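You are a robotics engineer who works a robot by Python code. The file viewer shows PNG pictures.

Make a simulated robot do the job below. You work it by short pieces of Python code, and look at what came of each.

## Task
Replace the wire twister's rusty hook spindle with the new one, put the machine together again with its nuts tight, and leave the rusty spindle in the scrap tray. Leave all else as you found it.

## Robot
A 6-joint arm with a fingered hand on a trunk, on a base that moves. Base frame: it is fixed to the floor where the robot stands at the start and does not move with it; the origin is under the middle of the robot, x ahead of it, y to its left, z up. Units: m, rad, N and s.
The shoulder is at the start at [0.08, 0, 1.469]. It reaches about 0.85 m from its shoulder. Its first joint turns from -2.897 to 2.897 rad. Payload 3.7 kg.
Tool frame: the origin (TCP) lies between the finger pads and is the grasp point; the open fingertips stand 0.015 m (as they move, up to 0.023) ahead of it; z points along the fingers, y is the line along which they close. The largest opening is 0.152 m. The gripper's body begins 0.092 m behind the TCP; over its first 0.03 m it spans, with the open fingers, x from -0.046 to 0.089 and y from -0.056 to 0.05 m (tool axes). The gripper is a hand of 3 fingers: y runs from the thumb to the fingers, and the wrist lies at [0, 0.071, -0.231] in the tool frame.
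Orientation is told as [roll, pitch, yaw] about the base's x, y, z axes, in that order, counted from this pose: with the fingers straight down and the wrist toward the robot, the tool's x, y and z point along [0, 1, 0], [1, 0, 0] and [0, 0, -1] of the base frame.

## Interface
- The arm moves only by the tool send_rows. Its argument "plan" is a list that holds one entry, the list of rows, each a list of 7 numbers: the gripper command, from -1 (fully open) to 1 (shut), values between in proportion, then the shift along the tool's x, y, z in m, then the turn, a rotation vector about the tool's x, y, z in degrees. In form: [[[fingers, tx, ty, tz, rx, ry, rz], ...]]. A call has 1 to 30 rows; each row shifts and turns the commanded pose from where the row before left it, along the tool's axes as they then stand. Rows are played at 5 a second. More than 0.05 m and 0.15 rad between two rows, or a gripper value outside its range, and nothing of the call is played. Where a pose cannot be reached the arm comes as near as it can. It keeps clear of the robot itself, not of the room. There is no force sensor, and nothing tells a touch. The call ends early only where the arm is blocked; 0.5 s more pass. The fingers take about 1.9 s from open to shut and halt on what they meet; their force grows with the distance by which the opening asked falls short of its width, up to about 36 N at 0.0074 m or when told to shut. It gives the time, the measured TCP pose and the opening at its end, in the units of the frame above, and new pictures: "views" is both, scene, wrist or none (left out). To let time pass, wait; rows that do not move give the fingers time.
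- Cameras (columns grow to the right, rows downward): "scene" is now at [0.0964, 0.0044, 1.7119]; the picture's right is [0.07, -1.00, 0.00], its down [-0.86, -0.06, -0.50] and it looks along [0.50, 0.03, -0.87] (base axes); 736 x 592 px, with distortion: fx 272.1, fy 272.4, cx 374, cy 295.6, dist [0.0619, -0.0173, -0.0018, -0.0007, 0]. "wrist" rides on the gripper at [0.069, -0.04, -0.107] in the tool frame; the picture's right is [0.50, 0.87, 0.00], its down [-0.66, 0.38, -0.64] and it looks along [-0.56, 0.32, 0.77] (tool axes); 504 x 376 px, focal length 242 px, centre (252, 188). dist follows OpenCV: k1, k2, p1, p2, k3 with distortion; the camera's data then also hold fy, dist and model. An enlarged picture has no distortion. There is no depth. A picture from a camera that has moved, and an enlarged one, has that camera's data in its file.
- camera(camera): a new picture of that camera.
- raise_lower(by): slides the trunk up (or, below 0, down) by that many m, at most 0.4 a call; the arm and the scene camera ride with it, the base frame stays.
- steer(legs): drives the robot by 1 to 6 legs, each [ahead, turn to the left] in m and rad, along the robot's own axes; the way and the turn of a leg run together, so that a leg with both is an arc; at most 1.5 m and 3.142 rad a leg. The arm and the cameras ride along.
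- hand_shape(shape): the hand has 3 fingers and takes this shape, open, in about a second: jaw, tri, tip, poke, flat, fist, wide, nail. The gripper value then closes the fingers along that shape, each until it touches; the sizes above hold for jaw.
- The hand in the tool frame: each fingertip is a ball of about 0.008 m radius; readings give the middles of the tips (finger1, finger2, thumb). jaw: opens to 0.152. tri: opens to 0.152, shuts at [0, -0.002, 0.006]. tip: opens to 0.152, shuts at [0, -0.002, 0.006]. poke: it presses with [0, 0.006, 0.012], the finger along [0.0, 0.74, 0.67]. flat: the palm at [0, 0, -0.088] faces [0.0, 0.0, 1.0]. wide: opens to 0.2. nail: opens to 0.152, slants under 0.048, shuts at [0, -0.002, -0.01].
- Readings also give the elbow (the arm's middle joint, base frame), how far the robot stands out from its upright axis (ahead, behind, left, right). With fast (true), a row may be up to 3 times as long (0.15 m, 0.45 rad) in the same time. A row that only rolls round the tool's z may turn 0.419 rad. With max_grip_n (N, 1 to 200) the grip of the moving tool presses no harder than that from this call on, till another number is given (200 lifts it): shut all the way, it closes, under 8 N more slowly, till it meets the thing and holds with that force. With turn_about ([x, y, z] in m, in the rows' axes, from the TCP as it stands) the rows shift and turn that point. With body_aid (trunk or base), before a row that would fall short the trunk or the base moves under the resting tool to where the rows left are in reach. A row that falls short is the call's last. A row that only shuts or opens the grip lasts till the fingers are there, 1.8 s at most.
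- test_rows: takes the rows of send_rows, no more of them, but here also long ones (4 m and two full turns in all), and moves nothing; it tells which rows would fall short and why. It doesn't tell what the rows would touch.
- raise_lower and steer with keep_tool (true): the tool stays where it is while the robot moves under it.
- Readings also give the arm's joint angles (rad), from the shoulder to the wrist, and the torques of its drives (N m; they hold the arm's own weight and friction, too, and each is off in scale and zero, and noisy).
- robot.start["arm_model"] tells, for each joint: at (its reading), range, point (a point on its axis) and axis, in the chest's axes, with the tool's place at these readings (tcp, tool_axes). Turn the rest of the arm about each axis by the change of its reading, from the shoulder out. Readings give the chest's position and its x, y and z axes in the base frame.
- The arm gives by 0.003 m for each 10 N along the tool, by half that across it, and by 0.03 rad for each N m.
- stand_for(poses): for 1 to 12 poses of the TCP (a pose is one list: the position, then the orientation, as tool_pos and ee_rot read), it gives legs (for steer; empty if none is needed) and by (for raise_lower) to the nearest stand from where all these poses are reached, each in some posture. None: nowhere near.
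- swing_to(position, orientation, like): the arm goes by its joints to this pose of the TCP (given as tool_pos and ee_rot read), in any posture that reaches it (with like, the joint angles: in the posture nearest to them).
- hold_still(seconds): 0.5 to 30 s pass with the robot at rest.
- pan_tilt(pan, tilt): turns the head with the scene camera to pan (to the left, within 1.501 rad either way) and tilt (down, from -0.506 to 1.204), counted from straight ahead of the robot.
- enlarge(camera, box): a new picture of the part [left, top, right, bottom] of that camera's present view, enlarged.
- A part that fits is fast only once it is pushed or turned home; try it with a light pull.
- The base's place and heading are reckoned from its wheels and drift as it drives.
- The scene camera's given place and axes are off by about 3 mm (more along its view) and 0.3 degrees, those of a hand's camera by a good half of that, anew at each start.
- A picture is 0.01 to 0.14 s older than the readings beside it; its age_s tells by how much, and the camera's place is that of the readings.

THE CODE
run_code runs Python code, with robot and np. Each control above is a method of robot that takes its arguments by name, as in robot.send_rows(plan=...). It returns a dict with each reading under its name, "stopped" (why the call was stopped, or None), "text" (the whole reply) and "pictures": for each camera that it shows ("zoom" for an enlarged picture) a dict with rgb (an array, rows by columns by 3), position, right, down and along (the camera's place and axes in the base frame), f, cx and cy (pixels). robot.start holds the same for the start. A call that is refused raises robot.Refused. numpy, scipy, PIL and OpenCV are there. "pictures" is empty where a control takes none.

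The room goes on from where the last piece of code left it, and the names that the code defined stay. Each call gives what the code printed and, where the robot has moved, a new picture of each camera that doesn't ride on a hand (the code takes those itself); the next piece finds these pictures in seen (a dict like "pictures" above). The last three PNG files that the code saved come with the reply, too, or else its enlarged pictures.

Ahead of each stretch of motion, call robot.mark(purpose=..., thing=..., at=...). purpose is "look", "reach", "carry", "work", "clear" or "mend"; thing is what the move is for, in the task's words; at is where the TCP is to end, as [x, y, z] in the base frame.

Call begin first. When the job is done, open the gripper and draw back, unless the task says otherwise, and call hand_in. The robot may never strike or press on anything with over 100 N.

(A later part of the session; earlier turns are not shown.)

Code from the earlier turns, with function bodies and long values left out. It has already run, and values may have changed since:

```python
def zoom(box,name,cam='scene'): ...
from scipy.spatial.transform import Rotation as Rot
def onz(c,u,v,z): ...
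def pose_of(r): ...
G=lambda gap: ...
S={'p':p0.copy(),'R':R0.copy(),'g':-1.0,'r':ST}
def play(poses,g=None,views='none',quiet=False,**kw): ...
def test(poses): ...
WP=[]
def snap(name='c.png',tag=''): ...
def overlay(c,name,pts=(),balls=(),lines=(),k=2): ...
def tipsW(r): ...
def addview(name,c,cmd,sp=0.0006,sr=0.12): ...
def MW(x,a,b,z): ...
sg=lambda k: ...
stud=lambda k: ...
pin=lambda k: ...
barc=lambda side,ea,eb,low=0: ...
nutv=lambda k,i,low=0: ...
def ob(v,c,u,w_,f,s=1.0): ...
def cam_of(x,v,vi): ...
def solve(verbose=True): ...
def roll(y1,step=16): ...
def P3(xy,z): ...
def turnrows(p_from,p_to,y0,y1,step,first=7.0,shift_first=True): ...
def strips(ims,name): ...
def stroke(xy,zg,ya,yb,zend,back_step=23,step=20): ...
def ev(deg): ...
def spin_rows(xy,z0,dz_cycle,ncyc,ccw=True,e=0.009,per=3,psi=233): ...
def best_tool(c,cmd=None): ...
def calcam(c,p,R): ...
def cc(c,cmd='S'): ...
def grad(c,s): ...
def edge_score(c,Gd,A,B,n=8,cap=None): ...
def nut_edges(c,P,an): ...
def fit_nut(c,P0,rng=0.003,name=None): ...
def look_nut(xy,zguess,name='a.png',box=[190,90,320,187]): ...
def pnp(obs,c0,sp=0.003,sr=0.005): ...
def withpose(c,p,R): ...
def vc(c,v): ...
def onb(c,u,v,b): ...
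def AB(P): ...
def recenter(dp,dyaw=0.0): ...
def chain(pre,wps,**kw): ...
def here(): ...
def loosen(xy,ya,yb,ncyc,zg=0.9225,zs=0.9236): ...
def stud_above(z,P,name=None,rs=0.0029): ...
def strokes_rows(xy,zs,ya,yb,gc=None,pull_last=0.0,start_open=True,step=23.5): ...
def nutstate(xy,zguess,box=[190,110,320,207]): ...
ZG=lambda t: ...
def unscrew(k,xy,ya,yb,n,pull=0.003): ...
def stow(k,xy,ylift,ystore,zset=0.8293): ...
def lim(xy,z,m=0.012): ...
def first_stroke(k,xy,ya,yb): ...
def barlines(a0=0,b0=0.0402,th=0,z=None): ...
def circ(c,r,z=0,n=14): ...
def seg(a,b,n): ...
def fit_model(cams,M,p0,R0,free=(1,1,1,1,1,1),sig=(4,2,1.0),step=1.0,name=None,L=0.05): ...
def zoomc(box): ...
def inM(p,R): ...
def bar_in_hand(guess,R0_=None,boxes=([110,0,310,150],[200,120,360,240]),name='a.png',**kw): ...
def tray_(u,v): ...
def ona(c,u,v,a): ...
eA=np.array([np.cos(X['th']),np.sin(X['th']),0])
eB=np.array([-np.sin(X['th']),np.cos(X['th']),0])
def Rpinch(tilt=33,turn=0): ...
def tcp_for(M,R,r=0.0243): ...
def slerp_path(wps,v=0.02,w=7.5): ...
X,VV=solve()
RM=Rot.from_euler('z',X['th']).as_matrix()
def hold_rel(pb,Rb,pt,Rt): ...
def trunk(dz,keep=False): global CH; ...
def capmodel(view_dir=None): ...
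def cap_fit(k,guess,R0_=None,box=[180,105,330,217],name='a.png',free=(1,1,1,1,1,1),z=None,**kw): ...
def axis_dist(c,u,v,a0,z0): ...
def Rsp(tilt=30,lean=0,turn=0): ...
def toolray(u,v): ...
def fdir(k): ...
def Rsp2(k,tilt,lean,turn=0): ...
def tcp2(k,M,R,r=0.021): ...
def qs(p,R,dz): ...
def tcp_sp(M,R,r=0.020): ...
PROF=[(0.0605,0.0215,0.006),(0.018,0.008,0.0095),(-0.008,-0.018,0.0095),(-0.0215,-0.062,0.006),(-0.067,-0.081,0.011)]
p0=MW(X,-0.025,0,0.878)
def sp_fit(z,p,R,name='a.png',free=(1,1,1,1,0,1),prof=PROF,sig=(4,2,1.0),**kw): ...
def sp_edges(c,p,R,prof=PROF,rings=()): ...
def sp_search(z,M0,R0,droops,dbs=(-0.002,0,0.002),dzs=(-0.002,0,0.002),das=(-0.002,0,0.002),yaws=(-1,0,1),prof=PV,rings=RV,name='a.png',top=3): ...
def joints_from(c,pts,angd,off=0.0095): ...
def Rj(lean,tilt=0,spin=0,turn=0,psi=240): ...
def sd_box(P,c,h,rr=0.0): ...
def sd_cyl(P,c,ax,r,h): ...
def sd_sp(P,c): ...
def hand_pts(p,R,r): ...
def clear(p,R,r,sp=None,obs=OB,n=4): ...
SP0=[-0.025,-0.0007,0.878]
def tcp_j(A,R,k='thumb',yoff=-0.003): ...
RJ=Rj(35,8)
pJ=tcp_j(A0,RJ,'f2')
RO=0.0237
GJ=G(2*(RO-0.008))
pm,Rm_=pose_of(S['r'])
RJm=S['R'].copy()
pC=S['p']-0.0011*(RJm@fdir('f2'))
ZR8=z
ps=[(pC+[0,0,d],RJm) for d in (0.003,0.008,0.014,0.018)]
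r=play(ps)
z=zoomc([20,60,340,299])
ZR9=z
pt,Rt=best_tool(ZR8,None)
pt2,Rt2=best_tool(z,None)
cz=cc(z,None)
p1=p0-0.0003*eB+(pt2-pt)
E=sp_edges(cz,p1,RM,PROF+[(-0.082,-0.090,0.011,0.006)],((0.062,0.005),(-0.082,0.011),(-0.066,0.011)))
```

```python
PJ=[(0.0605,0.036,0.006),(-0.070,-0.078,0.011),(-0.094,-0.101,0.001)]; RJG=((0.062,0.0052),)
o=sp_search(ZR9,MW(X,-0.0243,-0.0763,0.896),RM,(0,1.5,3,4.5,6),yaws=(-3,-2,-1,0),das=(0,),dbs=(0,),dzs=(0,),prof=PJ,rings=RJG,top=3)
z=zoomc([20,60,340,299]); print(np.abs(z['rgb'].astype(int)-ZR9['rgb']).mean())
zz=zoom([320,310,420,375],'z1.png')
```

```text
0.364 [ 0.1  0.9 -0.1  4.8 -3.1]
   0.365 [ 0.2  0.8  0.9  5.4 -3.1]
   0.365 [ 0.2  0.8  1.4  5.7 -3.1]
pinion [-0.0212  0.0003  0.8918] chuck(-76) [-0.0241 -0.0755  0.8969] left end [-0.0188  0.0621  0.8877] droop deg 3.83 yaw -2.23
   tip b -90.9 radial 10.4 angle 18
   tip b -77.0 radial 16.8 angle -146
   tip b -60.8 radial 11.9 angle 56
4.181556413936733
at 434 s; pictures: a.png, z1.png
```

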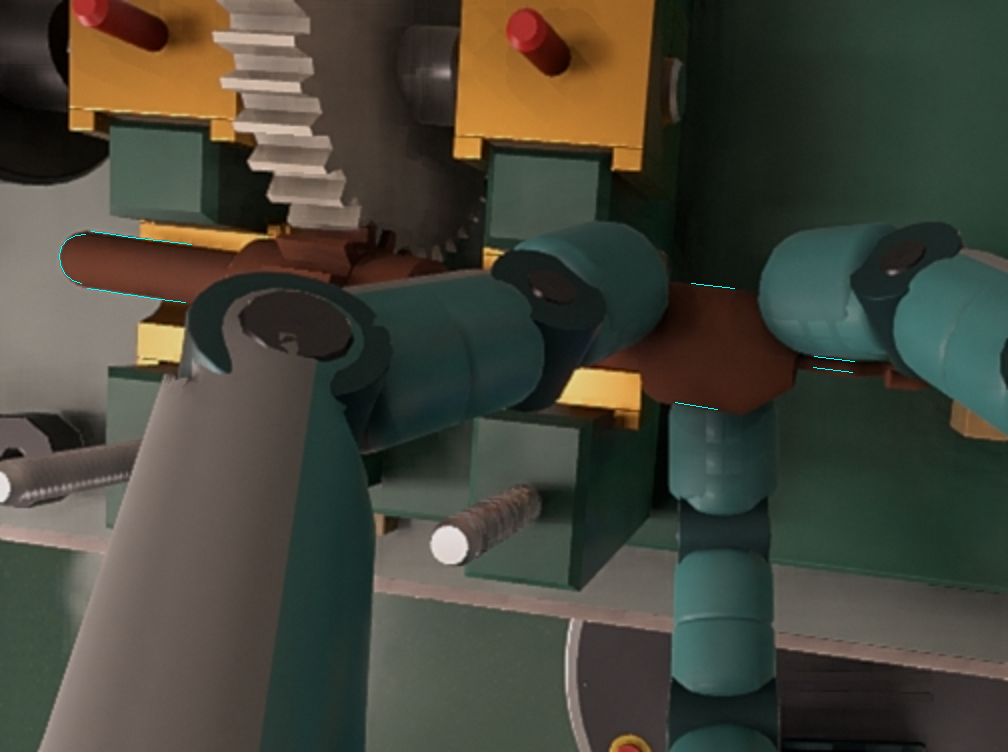

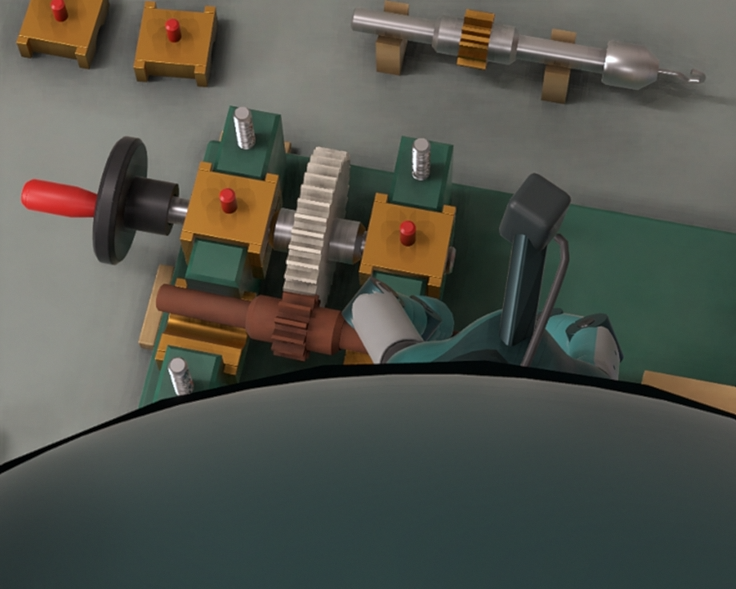

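```python
def about(p,R,piv,rotvec):
    Q=Rot.from_rotvec(rotvec).as_matrix(); return piv+Q@(p-piv),Q@R
def inhand(o): p,R,pt,Rt=o; return Rt.T@(p-0.076*R[:,1]-pt),Rt.T@R
H9=inhand(o); print(H9[0],H9[1][:,1])
piv=o[0]-0.076*o[1][:,1]
p_,R_=about(S['p'],S['R'],piv,np.radians(1.5)*np.array([0,0,1])+np.radians(2.0)*eA)
ps=slerp_path([(p_+[0,0,0.014],R_)],v=0.005)
t=test(ps); print(t[:60],qs(*ps[-1],0))
robot.mark(purpose='carry',thing='rusty hook spindle',at=list(ps[-1][0]))
r=play(ps); z=zoomc([20,60,340,299]); ZR10=z
def sp_in_hand(z,H,droops=(-1,0,1,2.5,4),yaws=(-2,-1,0,1),prof=None,**kw):
    pt,Rt=best_tool(z,here()); o=sp_search(z,pt+Rt@H[0],Rt@H[1],droops,yaws=yaws,das=(0,),dbs=(0,),dzs=(0,),prof=prof or PJ,rings=RJG,top=2,**kw)
    Hn=inhand(o); print('in hand',Hn[0].round(4),Hn[1][:,1].round(4),'change deg',np.degrees(np.linalg.norm(Hn[1][:,1]-H[1][:,1])).round(2)); return o,Hn
o,H10=sp_in_hand(z,H9)
```

```text
[-0.002  -0.0001  0.0058] [-0.4823 -0.8463  0.2259]
every row is in reach
fingertips at the last pose, as now be [-0.37, 1.8, 1.23, -1.32, 1.05]
t 434.7 pos [ 0.5071 -0.0109  0.9169] rpy [  27.1    24.47 -116.88] yaw 243.12 gap 0.0254 stop None
   cmd-meas mm [0.7 0.8 0.2] deg [ 0.09  0.2  -0.02] tips [[0.0142, 0.0082, 0.0053], [-0.0161, 0.0091, 0.0056], [-0.0002, -0.0193, 0.0049]] chest [0.1362, -0.0007, 1.4775]
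   q [0.632, -0.375, 0.0, 1.803, 1.23, -1.316, 1.052] tq [0.14, 1.0, 0.81, 5.75, 1.37, -0.23, -0.11]
   0.363 [ 0.   1.  -0.3  0.7 -0.7]
   0.363 [ 0.1  0.8  0.3  0.9 -0.7]
pinion [-0.0234  0.0003  0.9082] chuck(-76) [-0.0247 -0.0756  0.9116] left end [-0.0224  0.0623  0.9054] droop deg 2.56 yaw -0.94
   tip b -91.7 radial 10.3 angle 15
   tip b -77.8 radial 17.0 angle -145
   tip b -61.7 radial 11.7 angle 57
in hand [-0.0022 -0.0009  0.0058] [-0.4806 -0.8435  0.2399] change deg 0.82
at 435 s; pictures: scene, a.png
```

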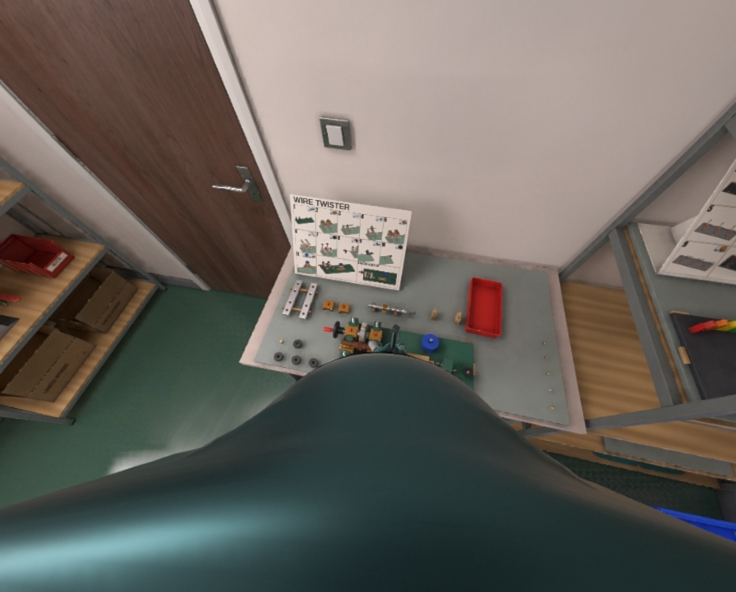

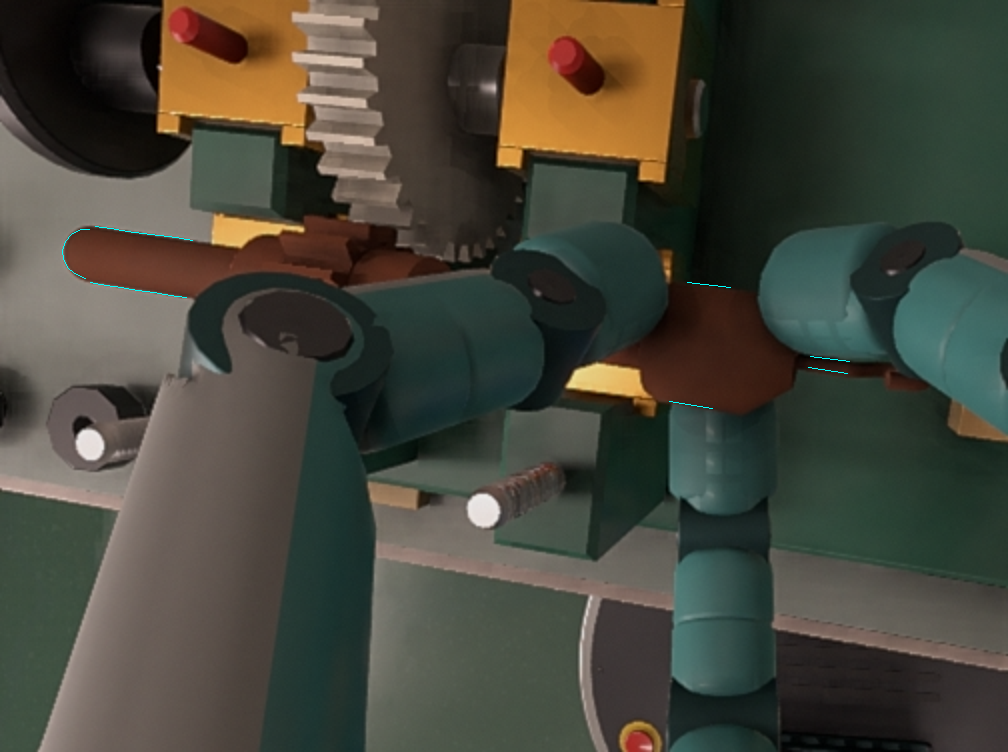

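```python
def hand_for(a,b,z,turn,lean,droop,H,lean0=34.3):
    Rs=Rot.from_euler('z',turn,degrees=True).as_matrix()@RM@Rot.from_euler('x',-droop,degrees=True).as_matrix()@Rot.from_euler('y',lean0-lean,degrees=True).as_matrix()
    Rt=Rs@H[1].T; return MW(X,a,b,z)-Rt@H[0],Rt
from scipy.interpolate import PchipInterpolator
def smooth(par,fn,v=0.035,w=7.5,ease=True):
    """par: list of parameter tuples (first = present); even rows along a pchip curve"""
    par=np.array(par,float); P=[fn(*x) for x in par]
    d=[max(np.linalg.norm(P[i+1][0]-P[i][0])/v,np.degrees(Rot.from_matrix(P[i+1][1]@P[i][1].T).magnitude())/w) for i in range(len(P)-1)]
    s=np.r_[0,np.cumsum(d)]; f=PchipInterpolator(s,par,axis=0); u=np.linspace(0,s[-1],300); Q=[fn(*x) for x in f(u)]
    c=np.r_[0,np.cumsum([max(np.linalg.norm(Q[i+1][0]-Q[i][0])/v,np.degrees(Rot.from_matrix(Q[i+1][1]@Q[i][1].T).magnitude())/w) for i in range(299)])]
    N=int(np.ceil(c[-1]+(1.5 if ease else 0))); st=np.ones(N)
    if ease and N>4: st[0]=st[-1]=0.45; st[1]=st[-2]=0.8
    xs=f(np.interp(np.cumsum(st)/st.sum()*c[-1],c,u)); return [fn(*x) for x in xs],xs
fn=lambda *x:hand_for(*x,H10)
print(fn(-0.0247,-0.0756,0.9116,-0.94,34.3,2.56)[0]-S['p'])
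par=[(-0.0247,-0.0756,0.9116,-0.94,34.3,2.56),(-0.023,-0.082,0.945,-1,29,0),(0.035,-0.19,0.968,-27,25,-1),(0.145,-0.355,0.958,-70,17,-1),(0.187,-0.420,0.938,-85,10,-1)]
ps,xs=smooth(par,fn,v=0.035,w=7)
for (p,R),x in zip(ps,xs): print(x.round(3),qs(p,R,0))
t=test(ps); print(t[:200])
pl,Rl=fn(0.187,-0.420,0.828,-85,10,-1); print(qs(pl,Rl,-0.104))
if t.startswith('every'):
    robot.mark(purpose='carry',thing='rusty hook spindle',at=list(pl))
    r=play(ps); c=snap('c.png','over tray'); z=zoomc([20,60,340,299]); o,H11=sp_in_hand(z,H10)
```

```text
[-0.0003 -0.0005 -0.0003]
[-0.024 -0.077  0.927 -0.951 31.833  1.324] [-0.36, 1.87, 1.2, -1.37, 1.17]
[-0.02  -0.089  0.95  -1.853 28.124 -0.258] [-0.32, 1.95, 1.17, -1.46, 1.35]
[-0.005 -0.118  0.96  -8.435 26.817 -0.691] [-0.28, 1.96, 1.14, -1.43, 1.45]
[  0.009  -0.145   0.965 -15.413  26.192  -0.882] [-0.25, 1.96, 1.12, -1.36, 1.52]
[  0.025  -0.172   0.967 -22.395  25.588  -0.979] [-0.22, 1.95, 1.08, -1.28, 1.6]
[  0.041  -0.199   0.968 -29.341  24.616  -1.   ] [-0.17, 1.92, 1.03, -1.19, 1.69]
[  0.057  -0.226   0.967 -36.276  23.535  -1.   ] [-0.12, 1.88, 0.96, -1.1, 1.8]
[  0.075  -0.252   0.967 -43.212  22.474  -1.   ] [-0.07, 1.82, 0.88, -1.01, 1.91]
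[  0.093  -0.278   0.965 -50.141  21.353  -1.   ] [-0.0, 1.76, 0.79, -0.92, 2.03]
[  0.11   -0.304   0.963 -57.047  20.09   -1.   ] [0.07, 1.68, 0.68, -0.84, 2.17]
[  0.129  -0.331   0.961 -63.912  18.601  -1.   ] [0.15, 1.58, 0.57, -0.76, 2.32]
[  0.147  -0.358   0.958 -70.703  16.788  -1.   ] [0.24, 1.46, 0.46, -0.7, 2.47]
[  0.165  -0.386   0.951 -77.22   14.138  -1.   ] [0.34, 1.28, 0.37, -0.63, 2.61]
[  0.179  -0.408   0.943 -82.221  11.531  -1.   ] [0.44, 1.1, 0.32, -0.56, 2.71]
[  0.187  -0.42    0.938 -85.     10.     -1.   ] [0.51, 0.98, 0.29, -0.51, 2.76]
every row is in reach
fingertips at the last pose, as now bent (base frame): [[0.659, -0.386, 0.937], [0.674, -0.36, 0.935], [0.689, -0.388, 0.946]]
[0.52, 0.95, 0.31, -0.48, 2.75]
t 438.3 pos [ 0.6709 -0.3786  0.945 ] rpy [  1.55  17.7  149.31] yaw 149.31 gap 0.025 stop None
   cmd-meas mm [ 1.4  1.6 -1.7] deg [-0.06 -0.1   0.05] tips [[0.0142, 0.0082, 0.0053], [-0.0161, 0.0091, 0.0056], [-0.0002, -0.0193, 0.0049]] chest [0.1362, -0.0008, 1.4775]
   q [0.728, 0.506, 0.0, 0.997, 0.288, -0.52, 2.77] tq [-0.15, 14.09, 0.75, 7.11, 0.21, 1.02, -0.06]
pic 24 over tray
   0.365 [ 0.2  1.9 -1.   1.6 -1.8]
   0.365 [ 0.2  1.6 -2.1  0.8 -1.8]
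pinion [ 0.2641 -0.4151  0.9372] chuck(-76) [ 0.1884 -0.4207  0.938 ] left end [ 0.326  -0.4105  0.9364] droop deg 0.66 yaw -85.78
   tip b -93.4 radial 10.6 angle 18
   tip b -79.8 radial 16.7 angle -148
   tip b -63.6 radial 12.5 angle 62
in hand [-0.0033 -0.0021  0.0072] [-0.4706 -0.8405  0.2685] change deg 1.74
at 438 s; pictures: scene, c.png, a.png
```

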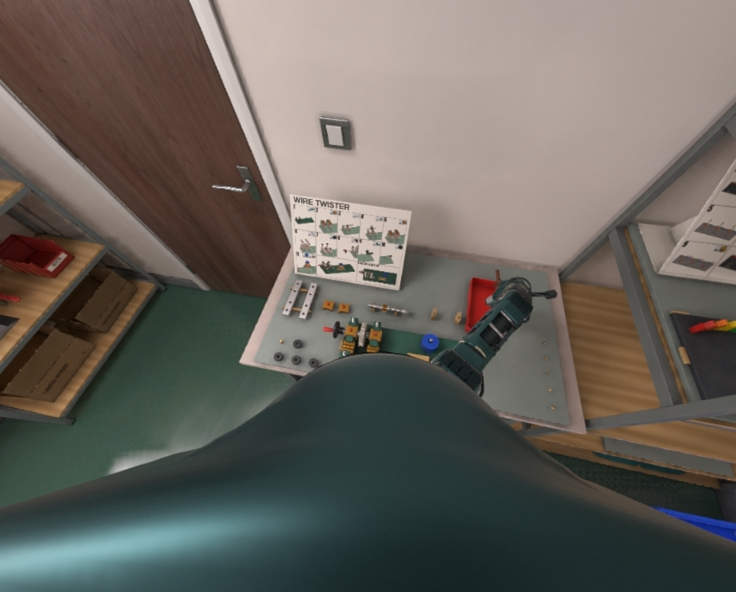

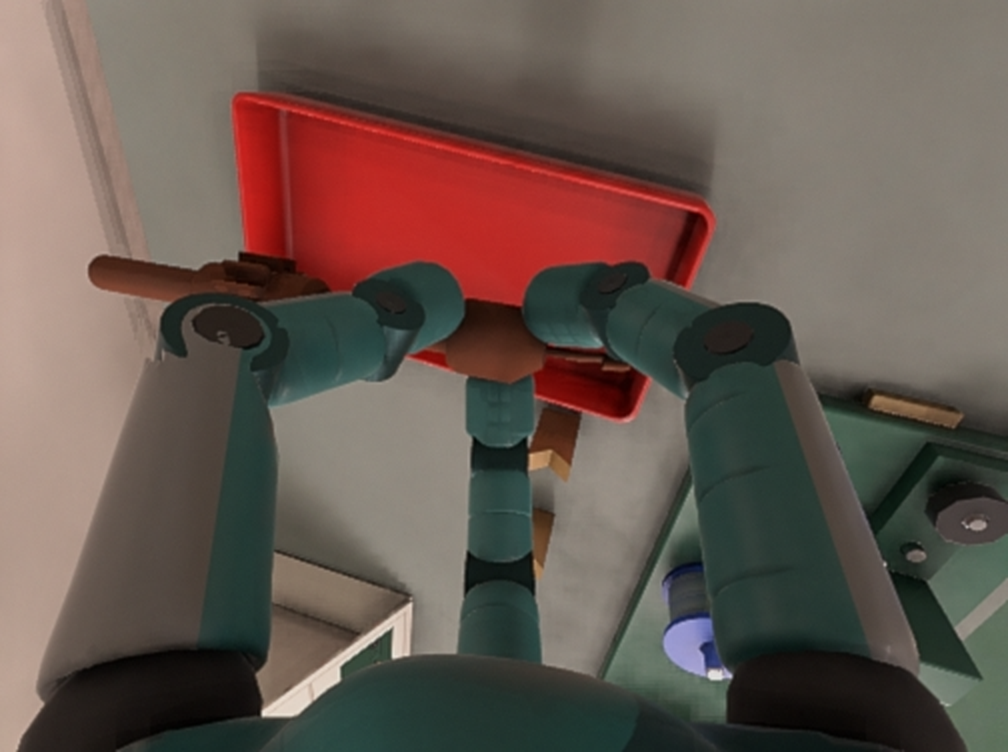

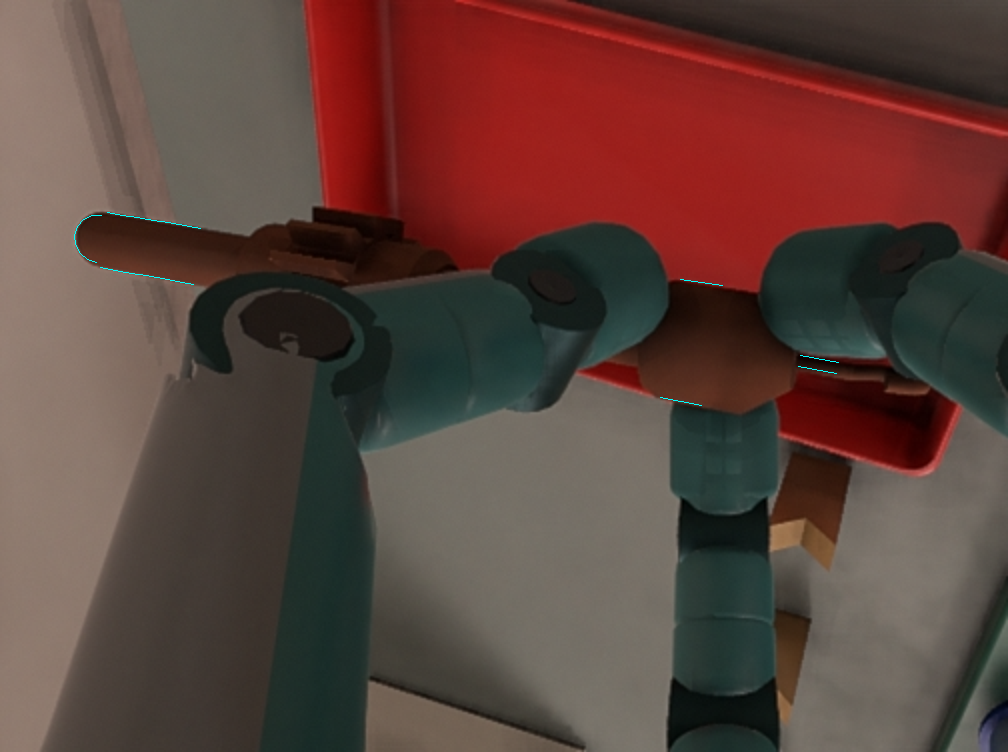

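```python
cw=cc(WP[24])
print('rim',[AB(onz(cw,u/2,v/2,0.846))[:2].round(4).tolist() for u,v in ((231,90),(719,207),(633,424),(245,250),(420,352))])
print('floor',[AB(onz(cw,u/2,v/2,0.815))[:2].round(4).tolist() for u,v in ((286,115),(290,250),(680,215),(620,398))])
po,Ro=o[0],o[1]
print('ends',AB(po+0.062*Ro[:,1]).round(4),AB(po-0.113*Ro[:,1]).round(4))
```

```text
rim [[0.3404, -0.4647], [0.123, -0.4532], [0.1275, -0.344], [0.3456, -0.3904], [0.2449, -0.3552]]
floor [[0.3357, -0.4547], [0.3413, -0.3831], [0.1329, -0.4422], [0.1343, -0.3387]]
ends [ 0.326  -0.4105  0.9364] [ 0.1515 -0.4234  0.9385]
at 438 s; pictures: none, as the robot has not moved
```

```python
robot.mark(purpose='carry',thing='rusty hook spindle',at=list(S['p']+[0,0,-0.108]))
trunk(-0.098); c=snap('c.png','in tray'); z=zoomc([20,60,340,299]); o,H12=sp_in_hand(z,H11)
```

```text
t 440.1 pos [ 0.6713 -0.3797  0.8478] rpy [  1.38  17.99 149.2 ] yaw 149.2 gap 0.025 stop None
   cmd-meas mm [ 1.   2.7 -2.5] deg [-0.06  0.23  0.11] tips [[0.0142, 0.0082, 0.0053], [-0.0161, 0.0091, 0.0056], [-0.0002, -0.0193, 0.0049]] chest [0.1376, -0.0004, 1.3795]
   q [0.728, 0.504, 0.0, 0.998, 0.295, -0.517, 2.766] tq [-0.15, 14.53, 0.76, 6.77, 0.36, 1.27, -0.07]
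pic 25 in tray
   0.279 [ 0.  -0.4  1.   0.5 -0.1]
   0.279 [ 0.  -0.4  1.3  0.7 -0.1]
pinion [ 0.2639 -0.4158  0.8404] chuck(-76) [ 0.1881 -0.4216  0.8416] left end [ 0.3257 -0.4111  0.8395] droop deg 0.88 yaw -85.61
   tip b -93.0 radial 10.3 angle 11
   tip b -79.4 radial 17.4 angle -144
   tip b -63.3 radial 11.5 angle 59
in hand [-0.0026 -0.0024  0.006 ] [-0.4731 -0.8368  0.2754] change deg 0.47
at 440 s; pictures: scene, c.png, a.png
```

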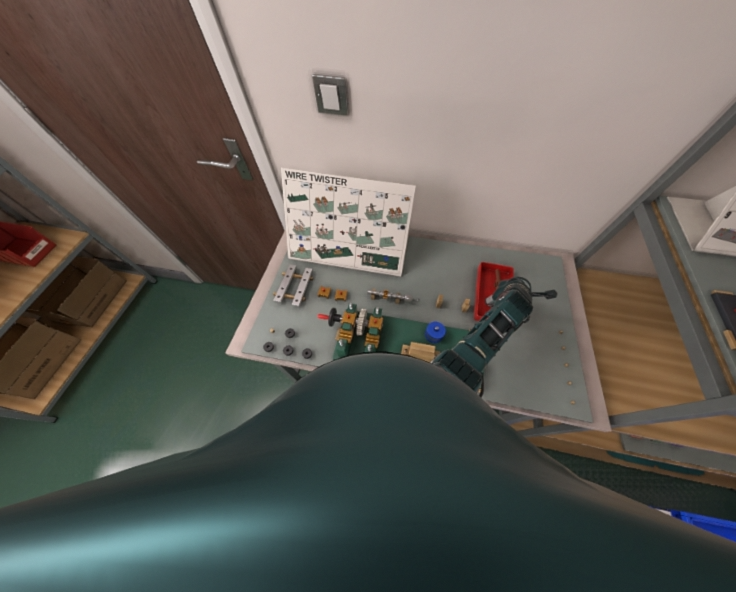

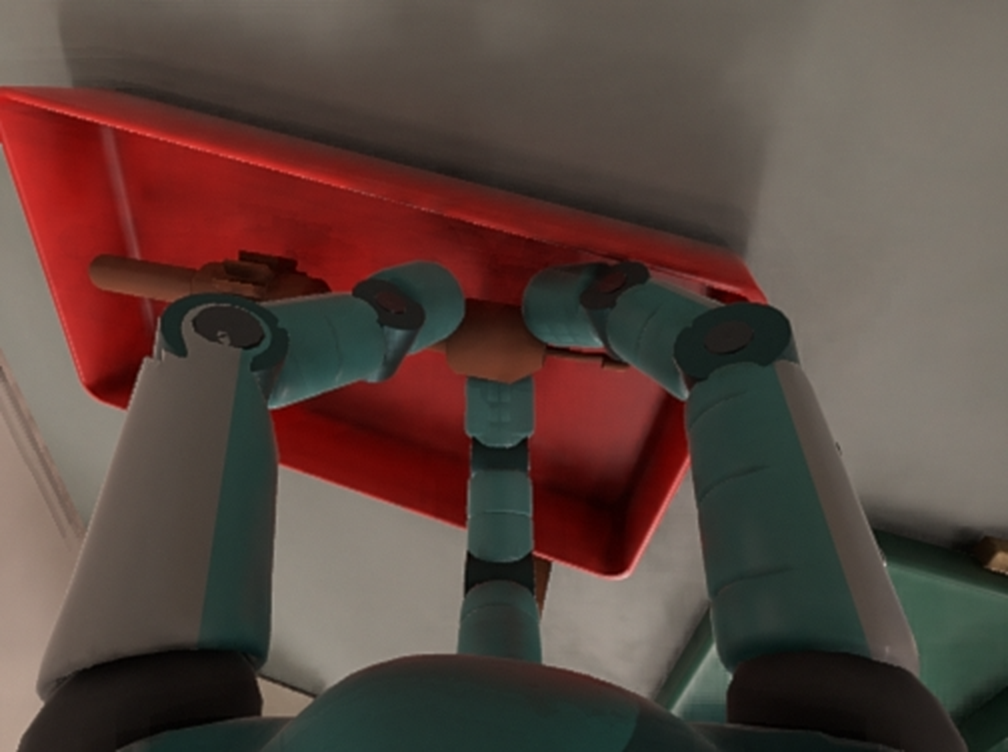

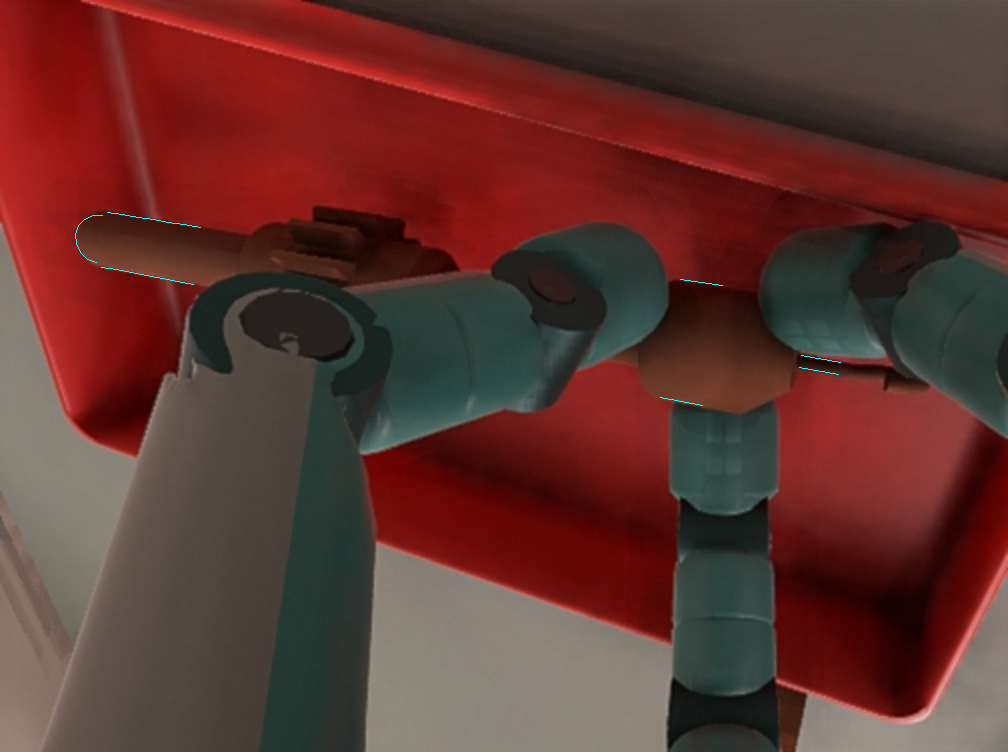

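```python
piv=o[0]-0.076*o[1][:,1]
p_,R_=about(S['p'],S['R'],piv,np.radians(1.5)*np.cross(o[1][:,1],[0,0,1]))
print('new droop',np.degrees(np.arcsin(-(R_@H12[1])[2,1])))
pT=p_-0.003*eA+0.007*eB+[0,0,-0.0135]
ps=[(S['p']+(pT-S['p'])*[0.8,0.8,0.45],R_),(pT+[0,0,0.002],R_),(pT,R_)]
robot.mark(purpose='carry',thing='rusty hook spindle',at=list(pT))
r=play(ps); z=zoomc([20,60,340,299]); o2,H13=sp_in_hand(z,H12,droops=(-2,-1,0,1))
```

```text
new droop -0.45484733901114927
t 441.2 pos [ 0.6694 -0.3703  0.8352] rpy [  0.74  19.54 148.97] yaw 148.97 gap 0.0256 stop None
   cmd-meas mm [ 0.7  0.7 -3.5] deg [0.15 0.37 0.13] tips [[0.0142, 0.0082, 0.0053], [-0.0161, 0.0091, 0.0056], [-0.0006, -0.0195, 0.0038]] chest [0.1373, -0.0003, 1.3796]
   q [0.724, 0.475, 0.0, 0.984, 0.349, -0.45, 2.723] tq [-0.53, 12.95, 0.84, 5.68, 0.31, 0.68, 0.01]
   0.272 [ 0.5 -1.1  4.2  1.8  0.4]
   0.272 [ 0.5 -1.2  4.4  1.9  0.4]
pinion [ 0.2599 -0.4089  0.832 ] chuck(-76) [ 0.1842 -0.4159  0.8325] left end [ 0.3216 -0.4033  0.8316] droop deg 0.37 yaw -84.77
   tip b -91.8 radial 9.9 angle -17
   tip b -77.8 radial 20.7 angle -135
   tip b -62.3 radial 8.0 angle 55
in hand [ 0.     -0.0037  0.0025] [-0.4863 -0.8238  0.2913] change deg 1.4
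at 441 s; pictures: scene, a.png
```

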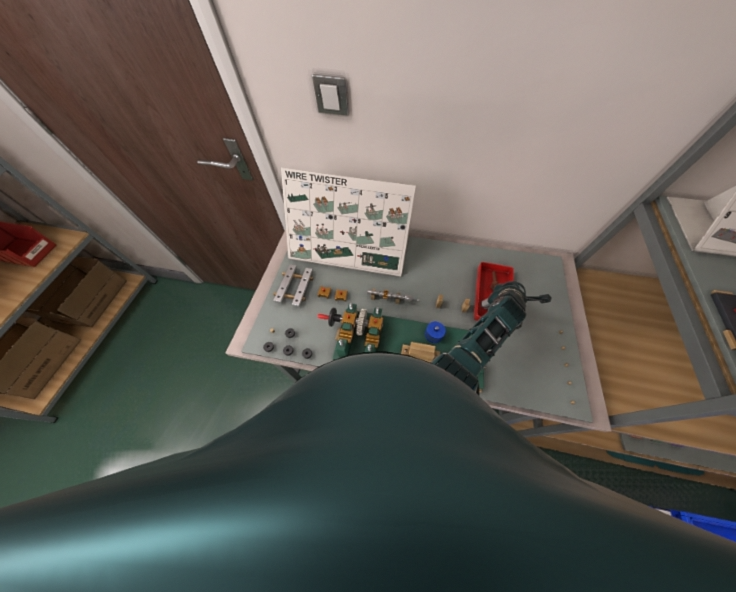

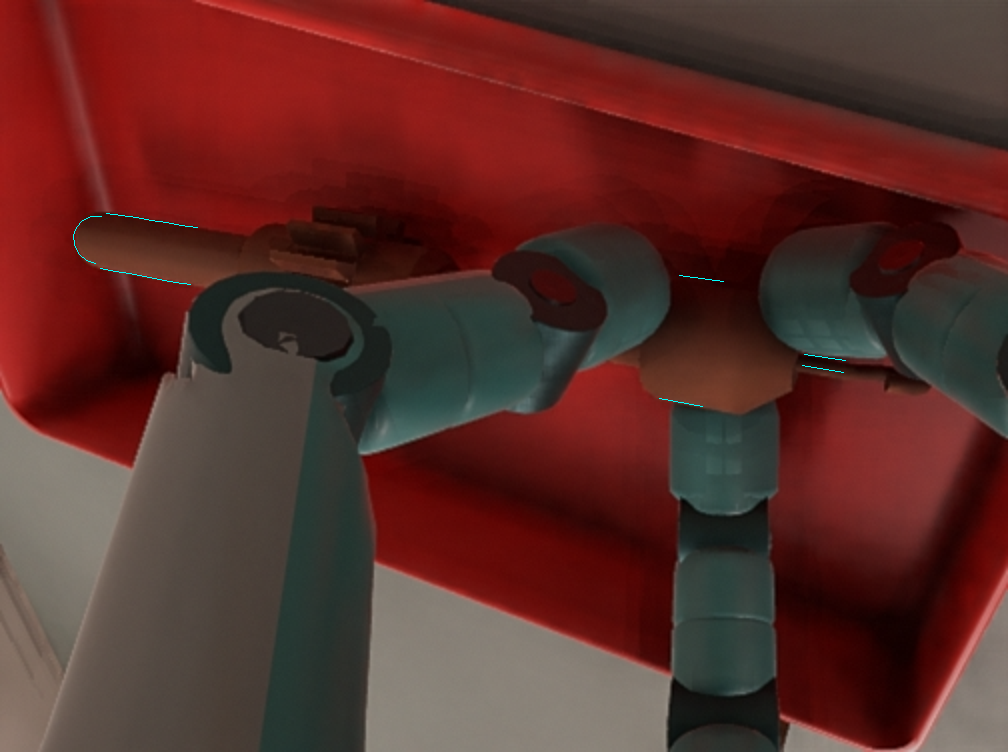

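```python
An=MW(X,0.1565,-0.1270,0.842); RN=Rj(35,8); pN=tcp_j(An,RN,'f2'); pNP=pN-RN[:,2]*0.011+[0,0,0.016]
def fj(a,b,z,turn,lean,tilt): return MW(X,a,b,z),Rj(lean,tilt,turn=turn)
def unfj(p,R,x0):
    from scipy.optimize import least_squares
    s=least_squares(lambda y:Rot.from_matrix(Rj(y[1],y[2],turn=y[0])@R.T).as_rotvec(),x0); return (*AB(p),*s.x)
x0=unfj(S['p'],S['R'],(-85,10,15)); print(np.round(x0,4))
a_,b_,z_=AB(pNP)
par=[(x0[0],x0[1],x0[2]+0.012,*x0[3:]),(x0[0]-0.002,x0[1]+0.006,0.875,x0[3]+4,x0[4]+1,x0[5]),(0.168,-0.30,0.905,-45,22,12),(0.152,-0.16,0.897,-8,33,8),(a_,b_,z_,0,35,8)]
ps,xs=smooth(par,fj,v=0.035,w=8.2)
pre=[here(),here(),(S['p']+[0,0,0.004],S['R']),fj(*par[0])]
for (p,R),x in zip(ps,xs): print(x.round(3),qs(p,R,0),clear(p,R,0.025,[0.1565,-0.0502,0.842],n=1))
t=test(pre+ps+[(pN,RN)]); print(t[:200])
if t.startswith('every'):
    robot.mark(purpose='clear',thing='rusty hook spindle',at=list(pre[-1][0]))
    r=play(pre,g=G(0.034),quiet=True); snap('b.png','released in tray')
    robot.mark(purpose='reach',thing='new hook spindle',at=list(pN))
    r=play(ps,g=G(0.034)); c=snap('c.png','new pre')
```

```text
[  0.1807  -0.4138   0.8317 -85.1563  10.114   16.3613]
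[  0.18   -0.412   0.859 -83.716  10.46   16.361] [0.45, 1.11, 0.32, -0.57, 2.74] [(28.5, 'f2', 0, 'mat')]
[  0.178  -0.403   0.88  -78.956  11.709  16.3  ] [0.42, 1.24, 0.39, -0.67, 2.65] [(49.1, 'f2', 0, 'mat')]
[  0.175  -0.384   0.891 -71.258  13.959  15.577] [0.38, 1.34, 0.48, -0.76, 2.5] [(59.5, 'f2', 0, 'mat')]
[  0.173  -0.36    0.898 -63.518  16.322  14.541] [0.34, 1.43, 0.55, -0.84, 2.37] [(65.6, 'f2', 0, 'mat')]
[  0.171  -0.336   0.903 -55.734  18.726  13.42 ] [0.3, 1.5, 0.62, -0.9, 2.25] [(69.1, 'f2', 0, 'mat')]
[  0.169  -0.31    0.905 -47.912  21.122  12.352] [0.27, 1.55, 0.69, -0.96, 2.12] [(66.9, 'f2', 19, 'spool')]
[  0.166  -0.283   0.905 -40.065  23.491  11.388] [0.23, 1.6, 0.76, -1.01, 2.0] [(51.9, 'f2', 19, 'spool')]
[  0.163  -0.254   0.904 -32.156  25.912  10.294] [0.19, 1.64, 0.83, -1.06, 1.88] [(39.9, 'f2', 19, 'spool')]
[  0.159  -0.223   0.903 -24.213  28.336   9.223] [0.15, 1.67, 0.89, -1.1, 1.77] [(33.6, 'f2', 19, 'spool')]
[  0.155  -0.192   0.901 -16.295  30.686   8.379] [0.12, 1.68, 0.95, -1.14, 1.65] [(34.8, 'f2', 19, 'spool')]
[ 0.152 -0.162  0.897 -8.514 32.863  8.002] [0.1, 1.67, 1.02, -1.19, 1.53] [(29.7, 'f2', 0, 'spindle')]
[ 0.15  -0.14   0.884 -2.808 34.321  8.   ] [0.1, 1.61, 1.09, -1.22, 1.41] [(14.9, 'f2', 0, 'spindle')]
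[ 0.149 -0.129  0.874  0.    35.     8.   ] [0.1, 1.57, 1.12, -1.22, 1.33] [(8.2, 'f2', 0, 'spindle')]
every row is in reach
fingertips at the last pose, as now bent (base frame): [[0.69, -0.099, 0.85], [0.67, -0.082, 0.835], [0.692, -0.068, 0.855]]
pic 26 released in tray
t 446.1 pos [ 0.6733 -0.0855  0.875 ] rpy [  29.05   22.63 -119.  ] yaw 241.0 gap 0.0352 stop None
   cmd-meas mm [ 2.1  2.  -1.5] deg [0.3  0.45 0.27] tips [[0.0211, 0.0126, 0.0058], [-0.0213, 0.0124, 0.006], [0.0002, -0.0258, 0.0054]] chest [0.1375, -0.0002, 1.3795]
   q [0.492, 0.091, 0.0, 1.58, 1.124, -1.22, 1.332] tq [0.12, 7.5, 0.81, 5.52, 0.94, 0.12, -0.13]
pic 27 new pre
at 446 s; pictures: scene, b.png, c.png
```

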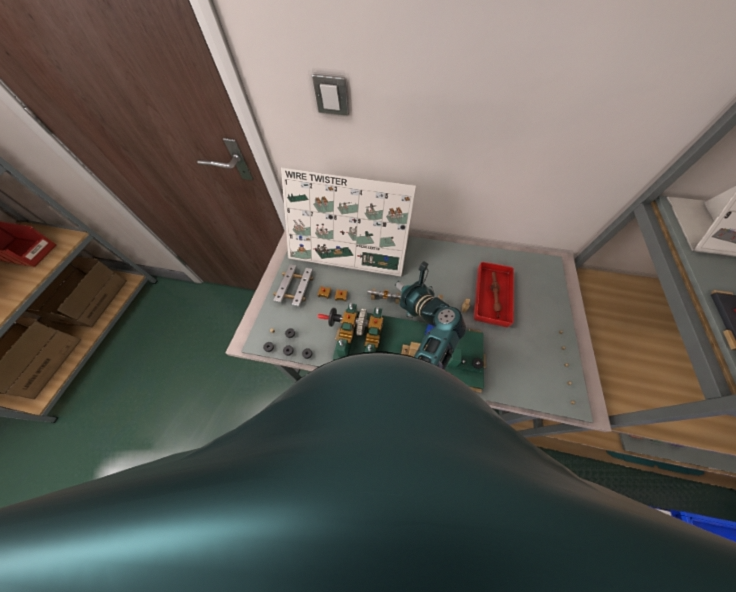

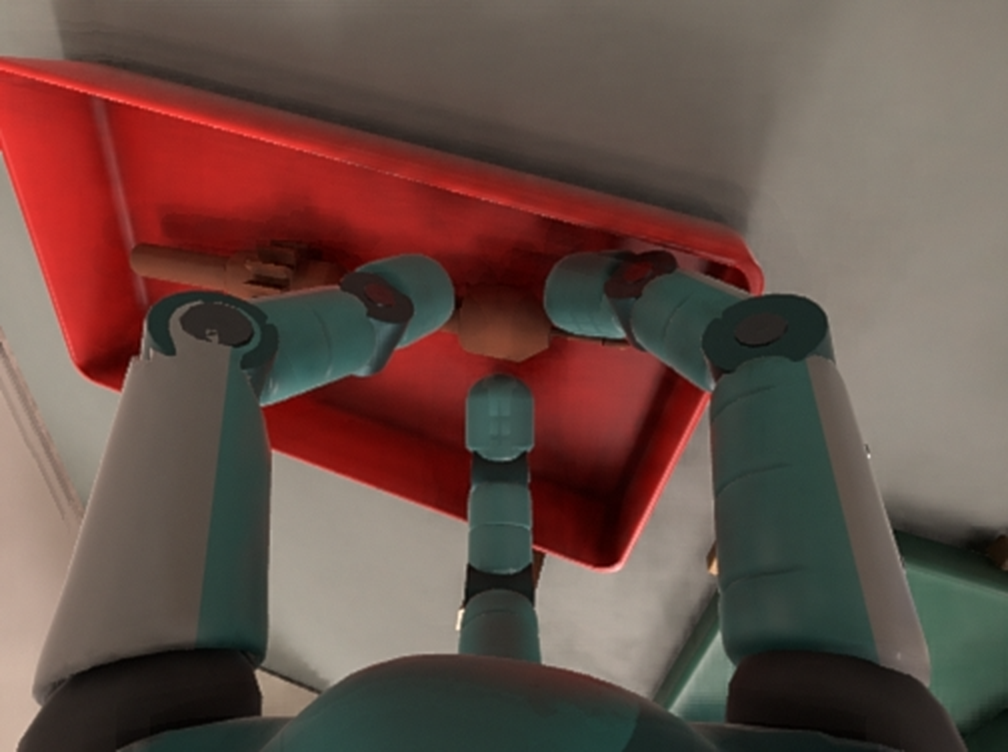

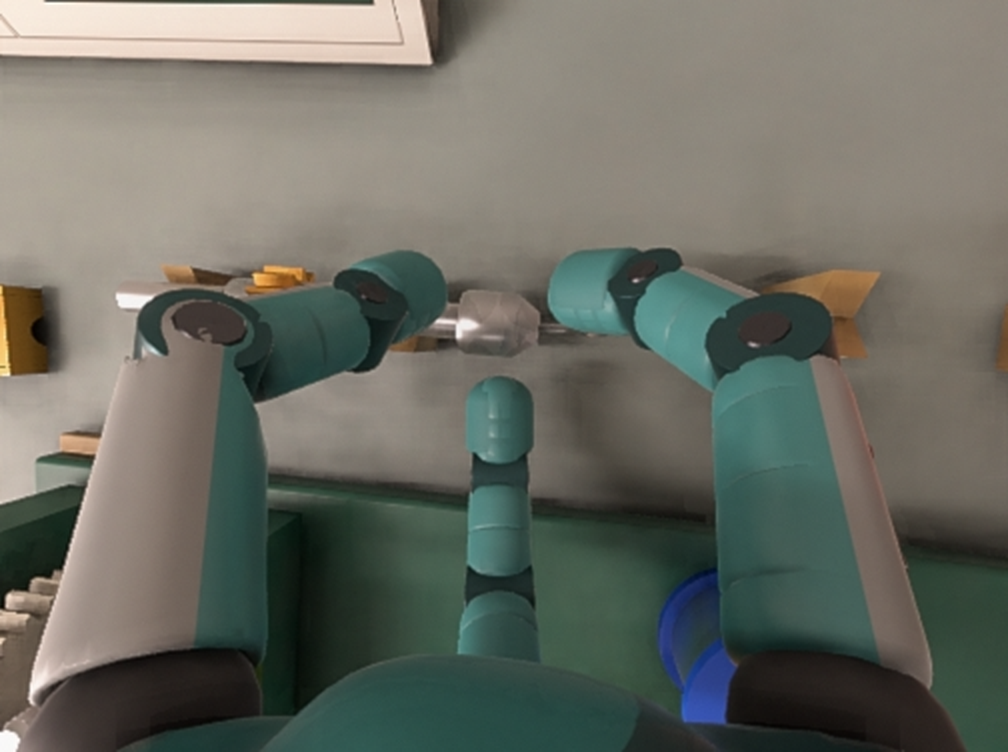

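```python
z=zoomc([40,70,320,279]); ZN0=z; cz=cc(z,None); pn0=MW(X,0.1565,-0.0502,0.842)
E=sp_edges(cz,pn0,RM,PROF+[(-0.082,-0.090,0.011,0.006)],((0.062,0.005),(-0.082,0.011),(-0.066,0.011)))
overlay(cz,'a.png',lines=[e@RM.T+pn0 for e in E],k=2)
z=zoomc([170,115,310,219]); ZN1=z; cz=cc(z,None)
overlay(cz,'b.png',lines=[e@RM.T+pn0 for e in E],k=2)
for u,v,zz in ((163,265,0.845),(193,266,0.845),(818,271,0.845),(880,271,0.845),(866,358,0.845)):
    print(AB(onz(cc(WP[27],None),u/2,v/2,zz)).round(4))
```

```text
[ 0.1673 -0.0046  0.845 ]
[ 0.1676 -0.0163  0.845 ]
[ 0.1788 -0.2261  0.845 ]
[ 0.1799 -0.244   0.845 ]
[ 0.153  -0.2434  0.845 ]
at 446 s; pictures: a.png, b.png
```

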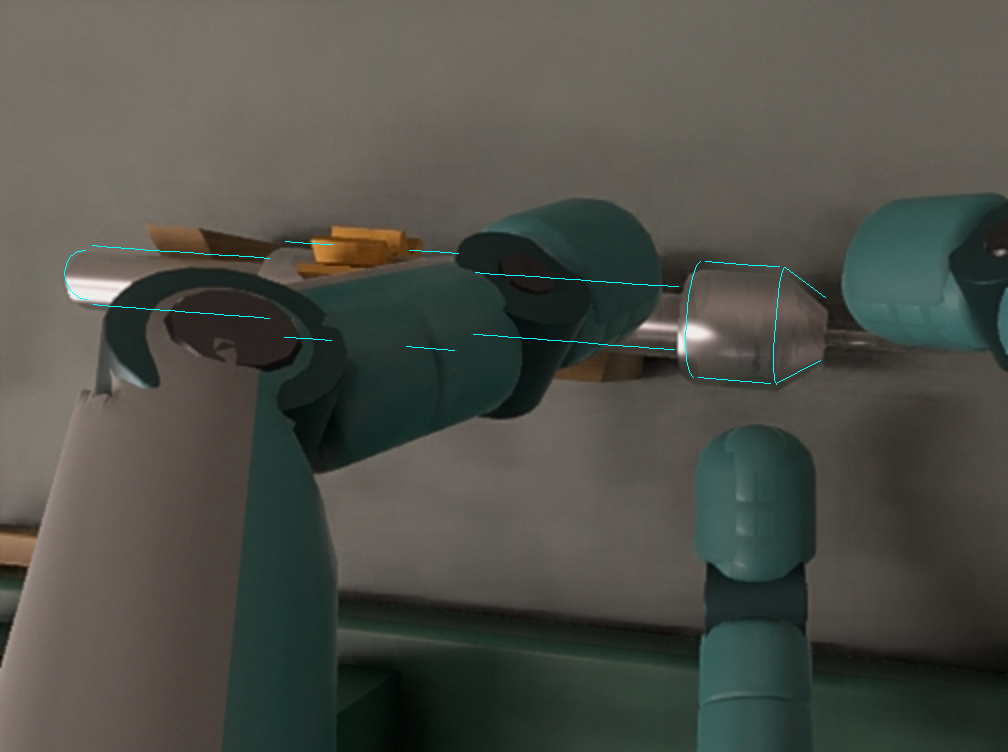

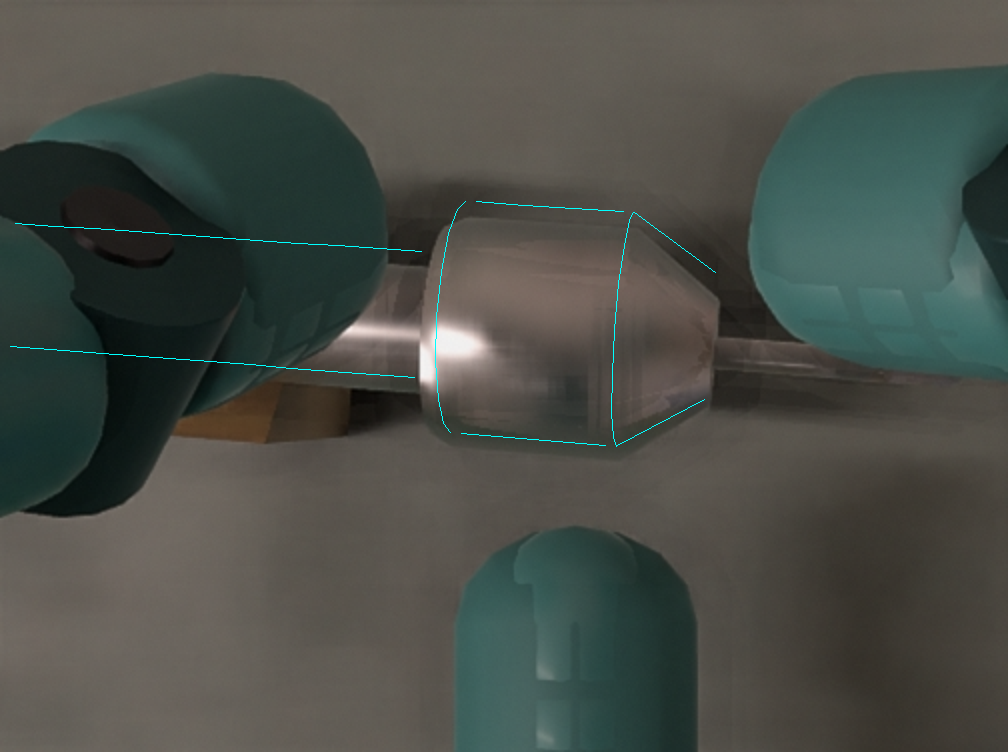

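```python
An=MW(X,0.1552,-0.1265,0.842); SPN=[0.1552,-0.0499,0.842]; pN=tcp_j(An,RN,'f2'); OFF=np.array([0.0010,0.0010,-0.0012])
pc_=pN+OFF
robot.mark(purpose='reach',thing='new hook spindle',at=list(pN))
ps=[(pc_-RN[:,2]*0.011+[0,0,0.006],RN),(pc_-RN[:,2]*0.008,RN),(pc_-RN[:,2]*0.0025,RN),(pc_,RN)]
r=play(ps); z=zoomc([40,70,320,279]); ZN2=z; cz=cc(z,None); pn0=MW(X,*SPN)
overlay(cz,'a.png',lines=[e@RM.T+pn0 for e in sp_edges(cz,pn0,RM,PROF+[(-0.082,-0.090,0.011,0.006)],((0.062,0.005),(-0.082,0.011),(-0.066,0.011)))],k=2)
pt,Rt=best_tool(z,None); print('tool - wanted (a,b,z) mm',((AB(pt)-AB(pN))*1000).round(1),' in tool',(Rt.T@(pt-pN)*1000).round(1)); print([(AB(t)-SPN).round(4) for t in tipsW(r)])
```

```text
t 447.2 pos [ 0.68   -0.0841  0.8511] rpy [  28.76   22.69 -119.18] yaw 240.82 gap 0.0352 stop None
   cmd-meas mm [ 1.5  3.  -3.7] deg [0.12 0.25 0.33] tips [[0.0211, 0.0126, 0.0058], [-0.0213, 0.0124, 0.006], [0.0002, -0.0258, 0.0054]] chest [0.1375, -0.0002, 1.3795]
   q [0.478, 0.115, 0.0, 1.449, 1.159, -1.162, 1.237] tq [-0.55, 7.84, 0.8, 5.76, 0.82, 0.09, -0.12]
tool - wanted (a,b,z) mm [-0.4 -2.   1.9]  in tool [ 1.5  1.1 -2. ]
[array([ 0.0135, -0.1   ,  0.0089]), array([-0.0179, -0.0787, -0.01  ]), array([ 0.0109, -0.0567,  0.0148])]
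at 447 s; pictures: scene, a.png
```

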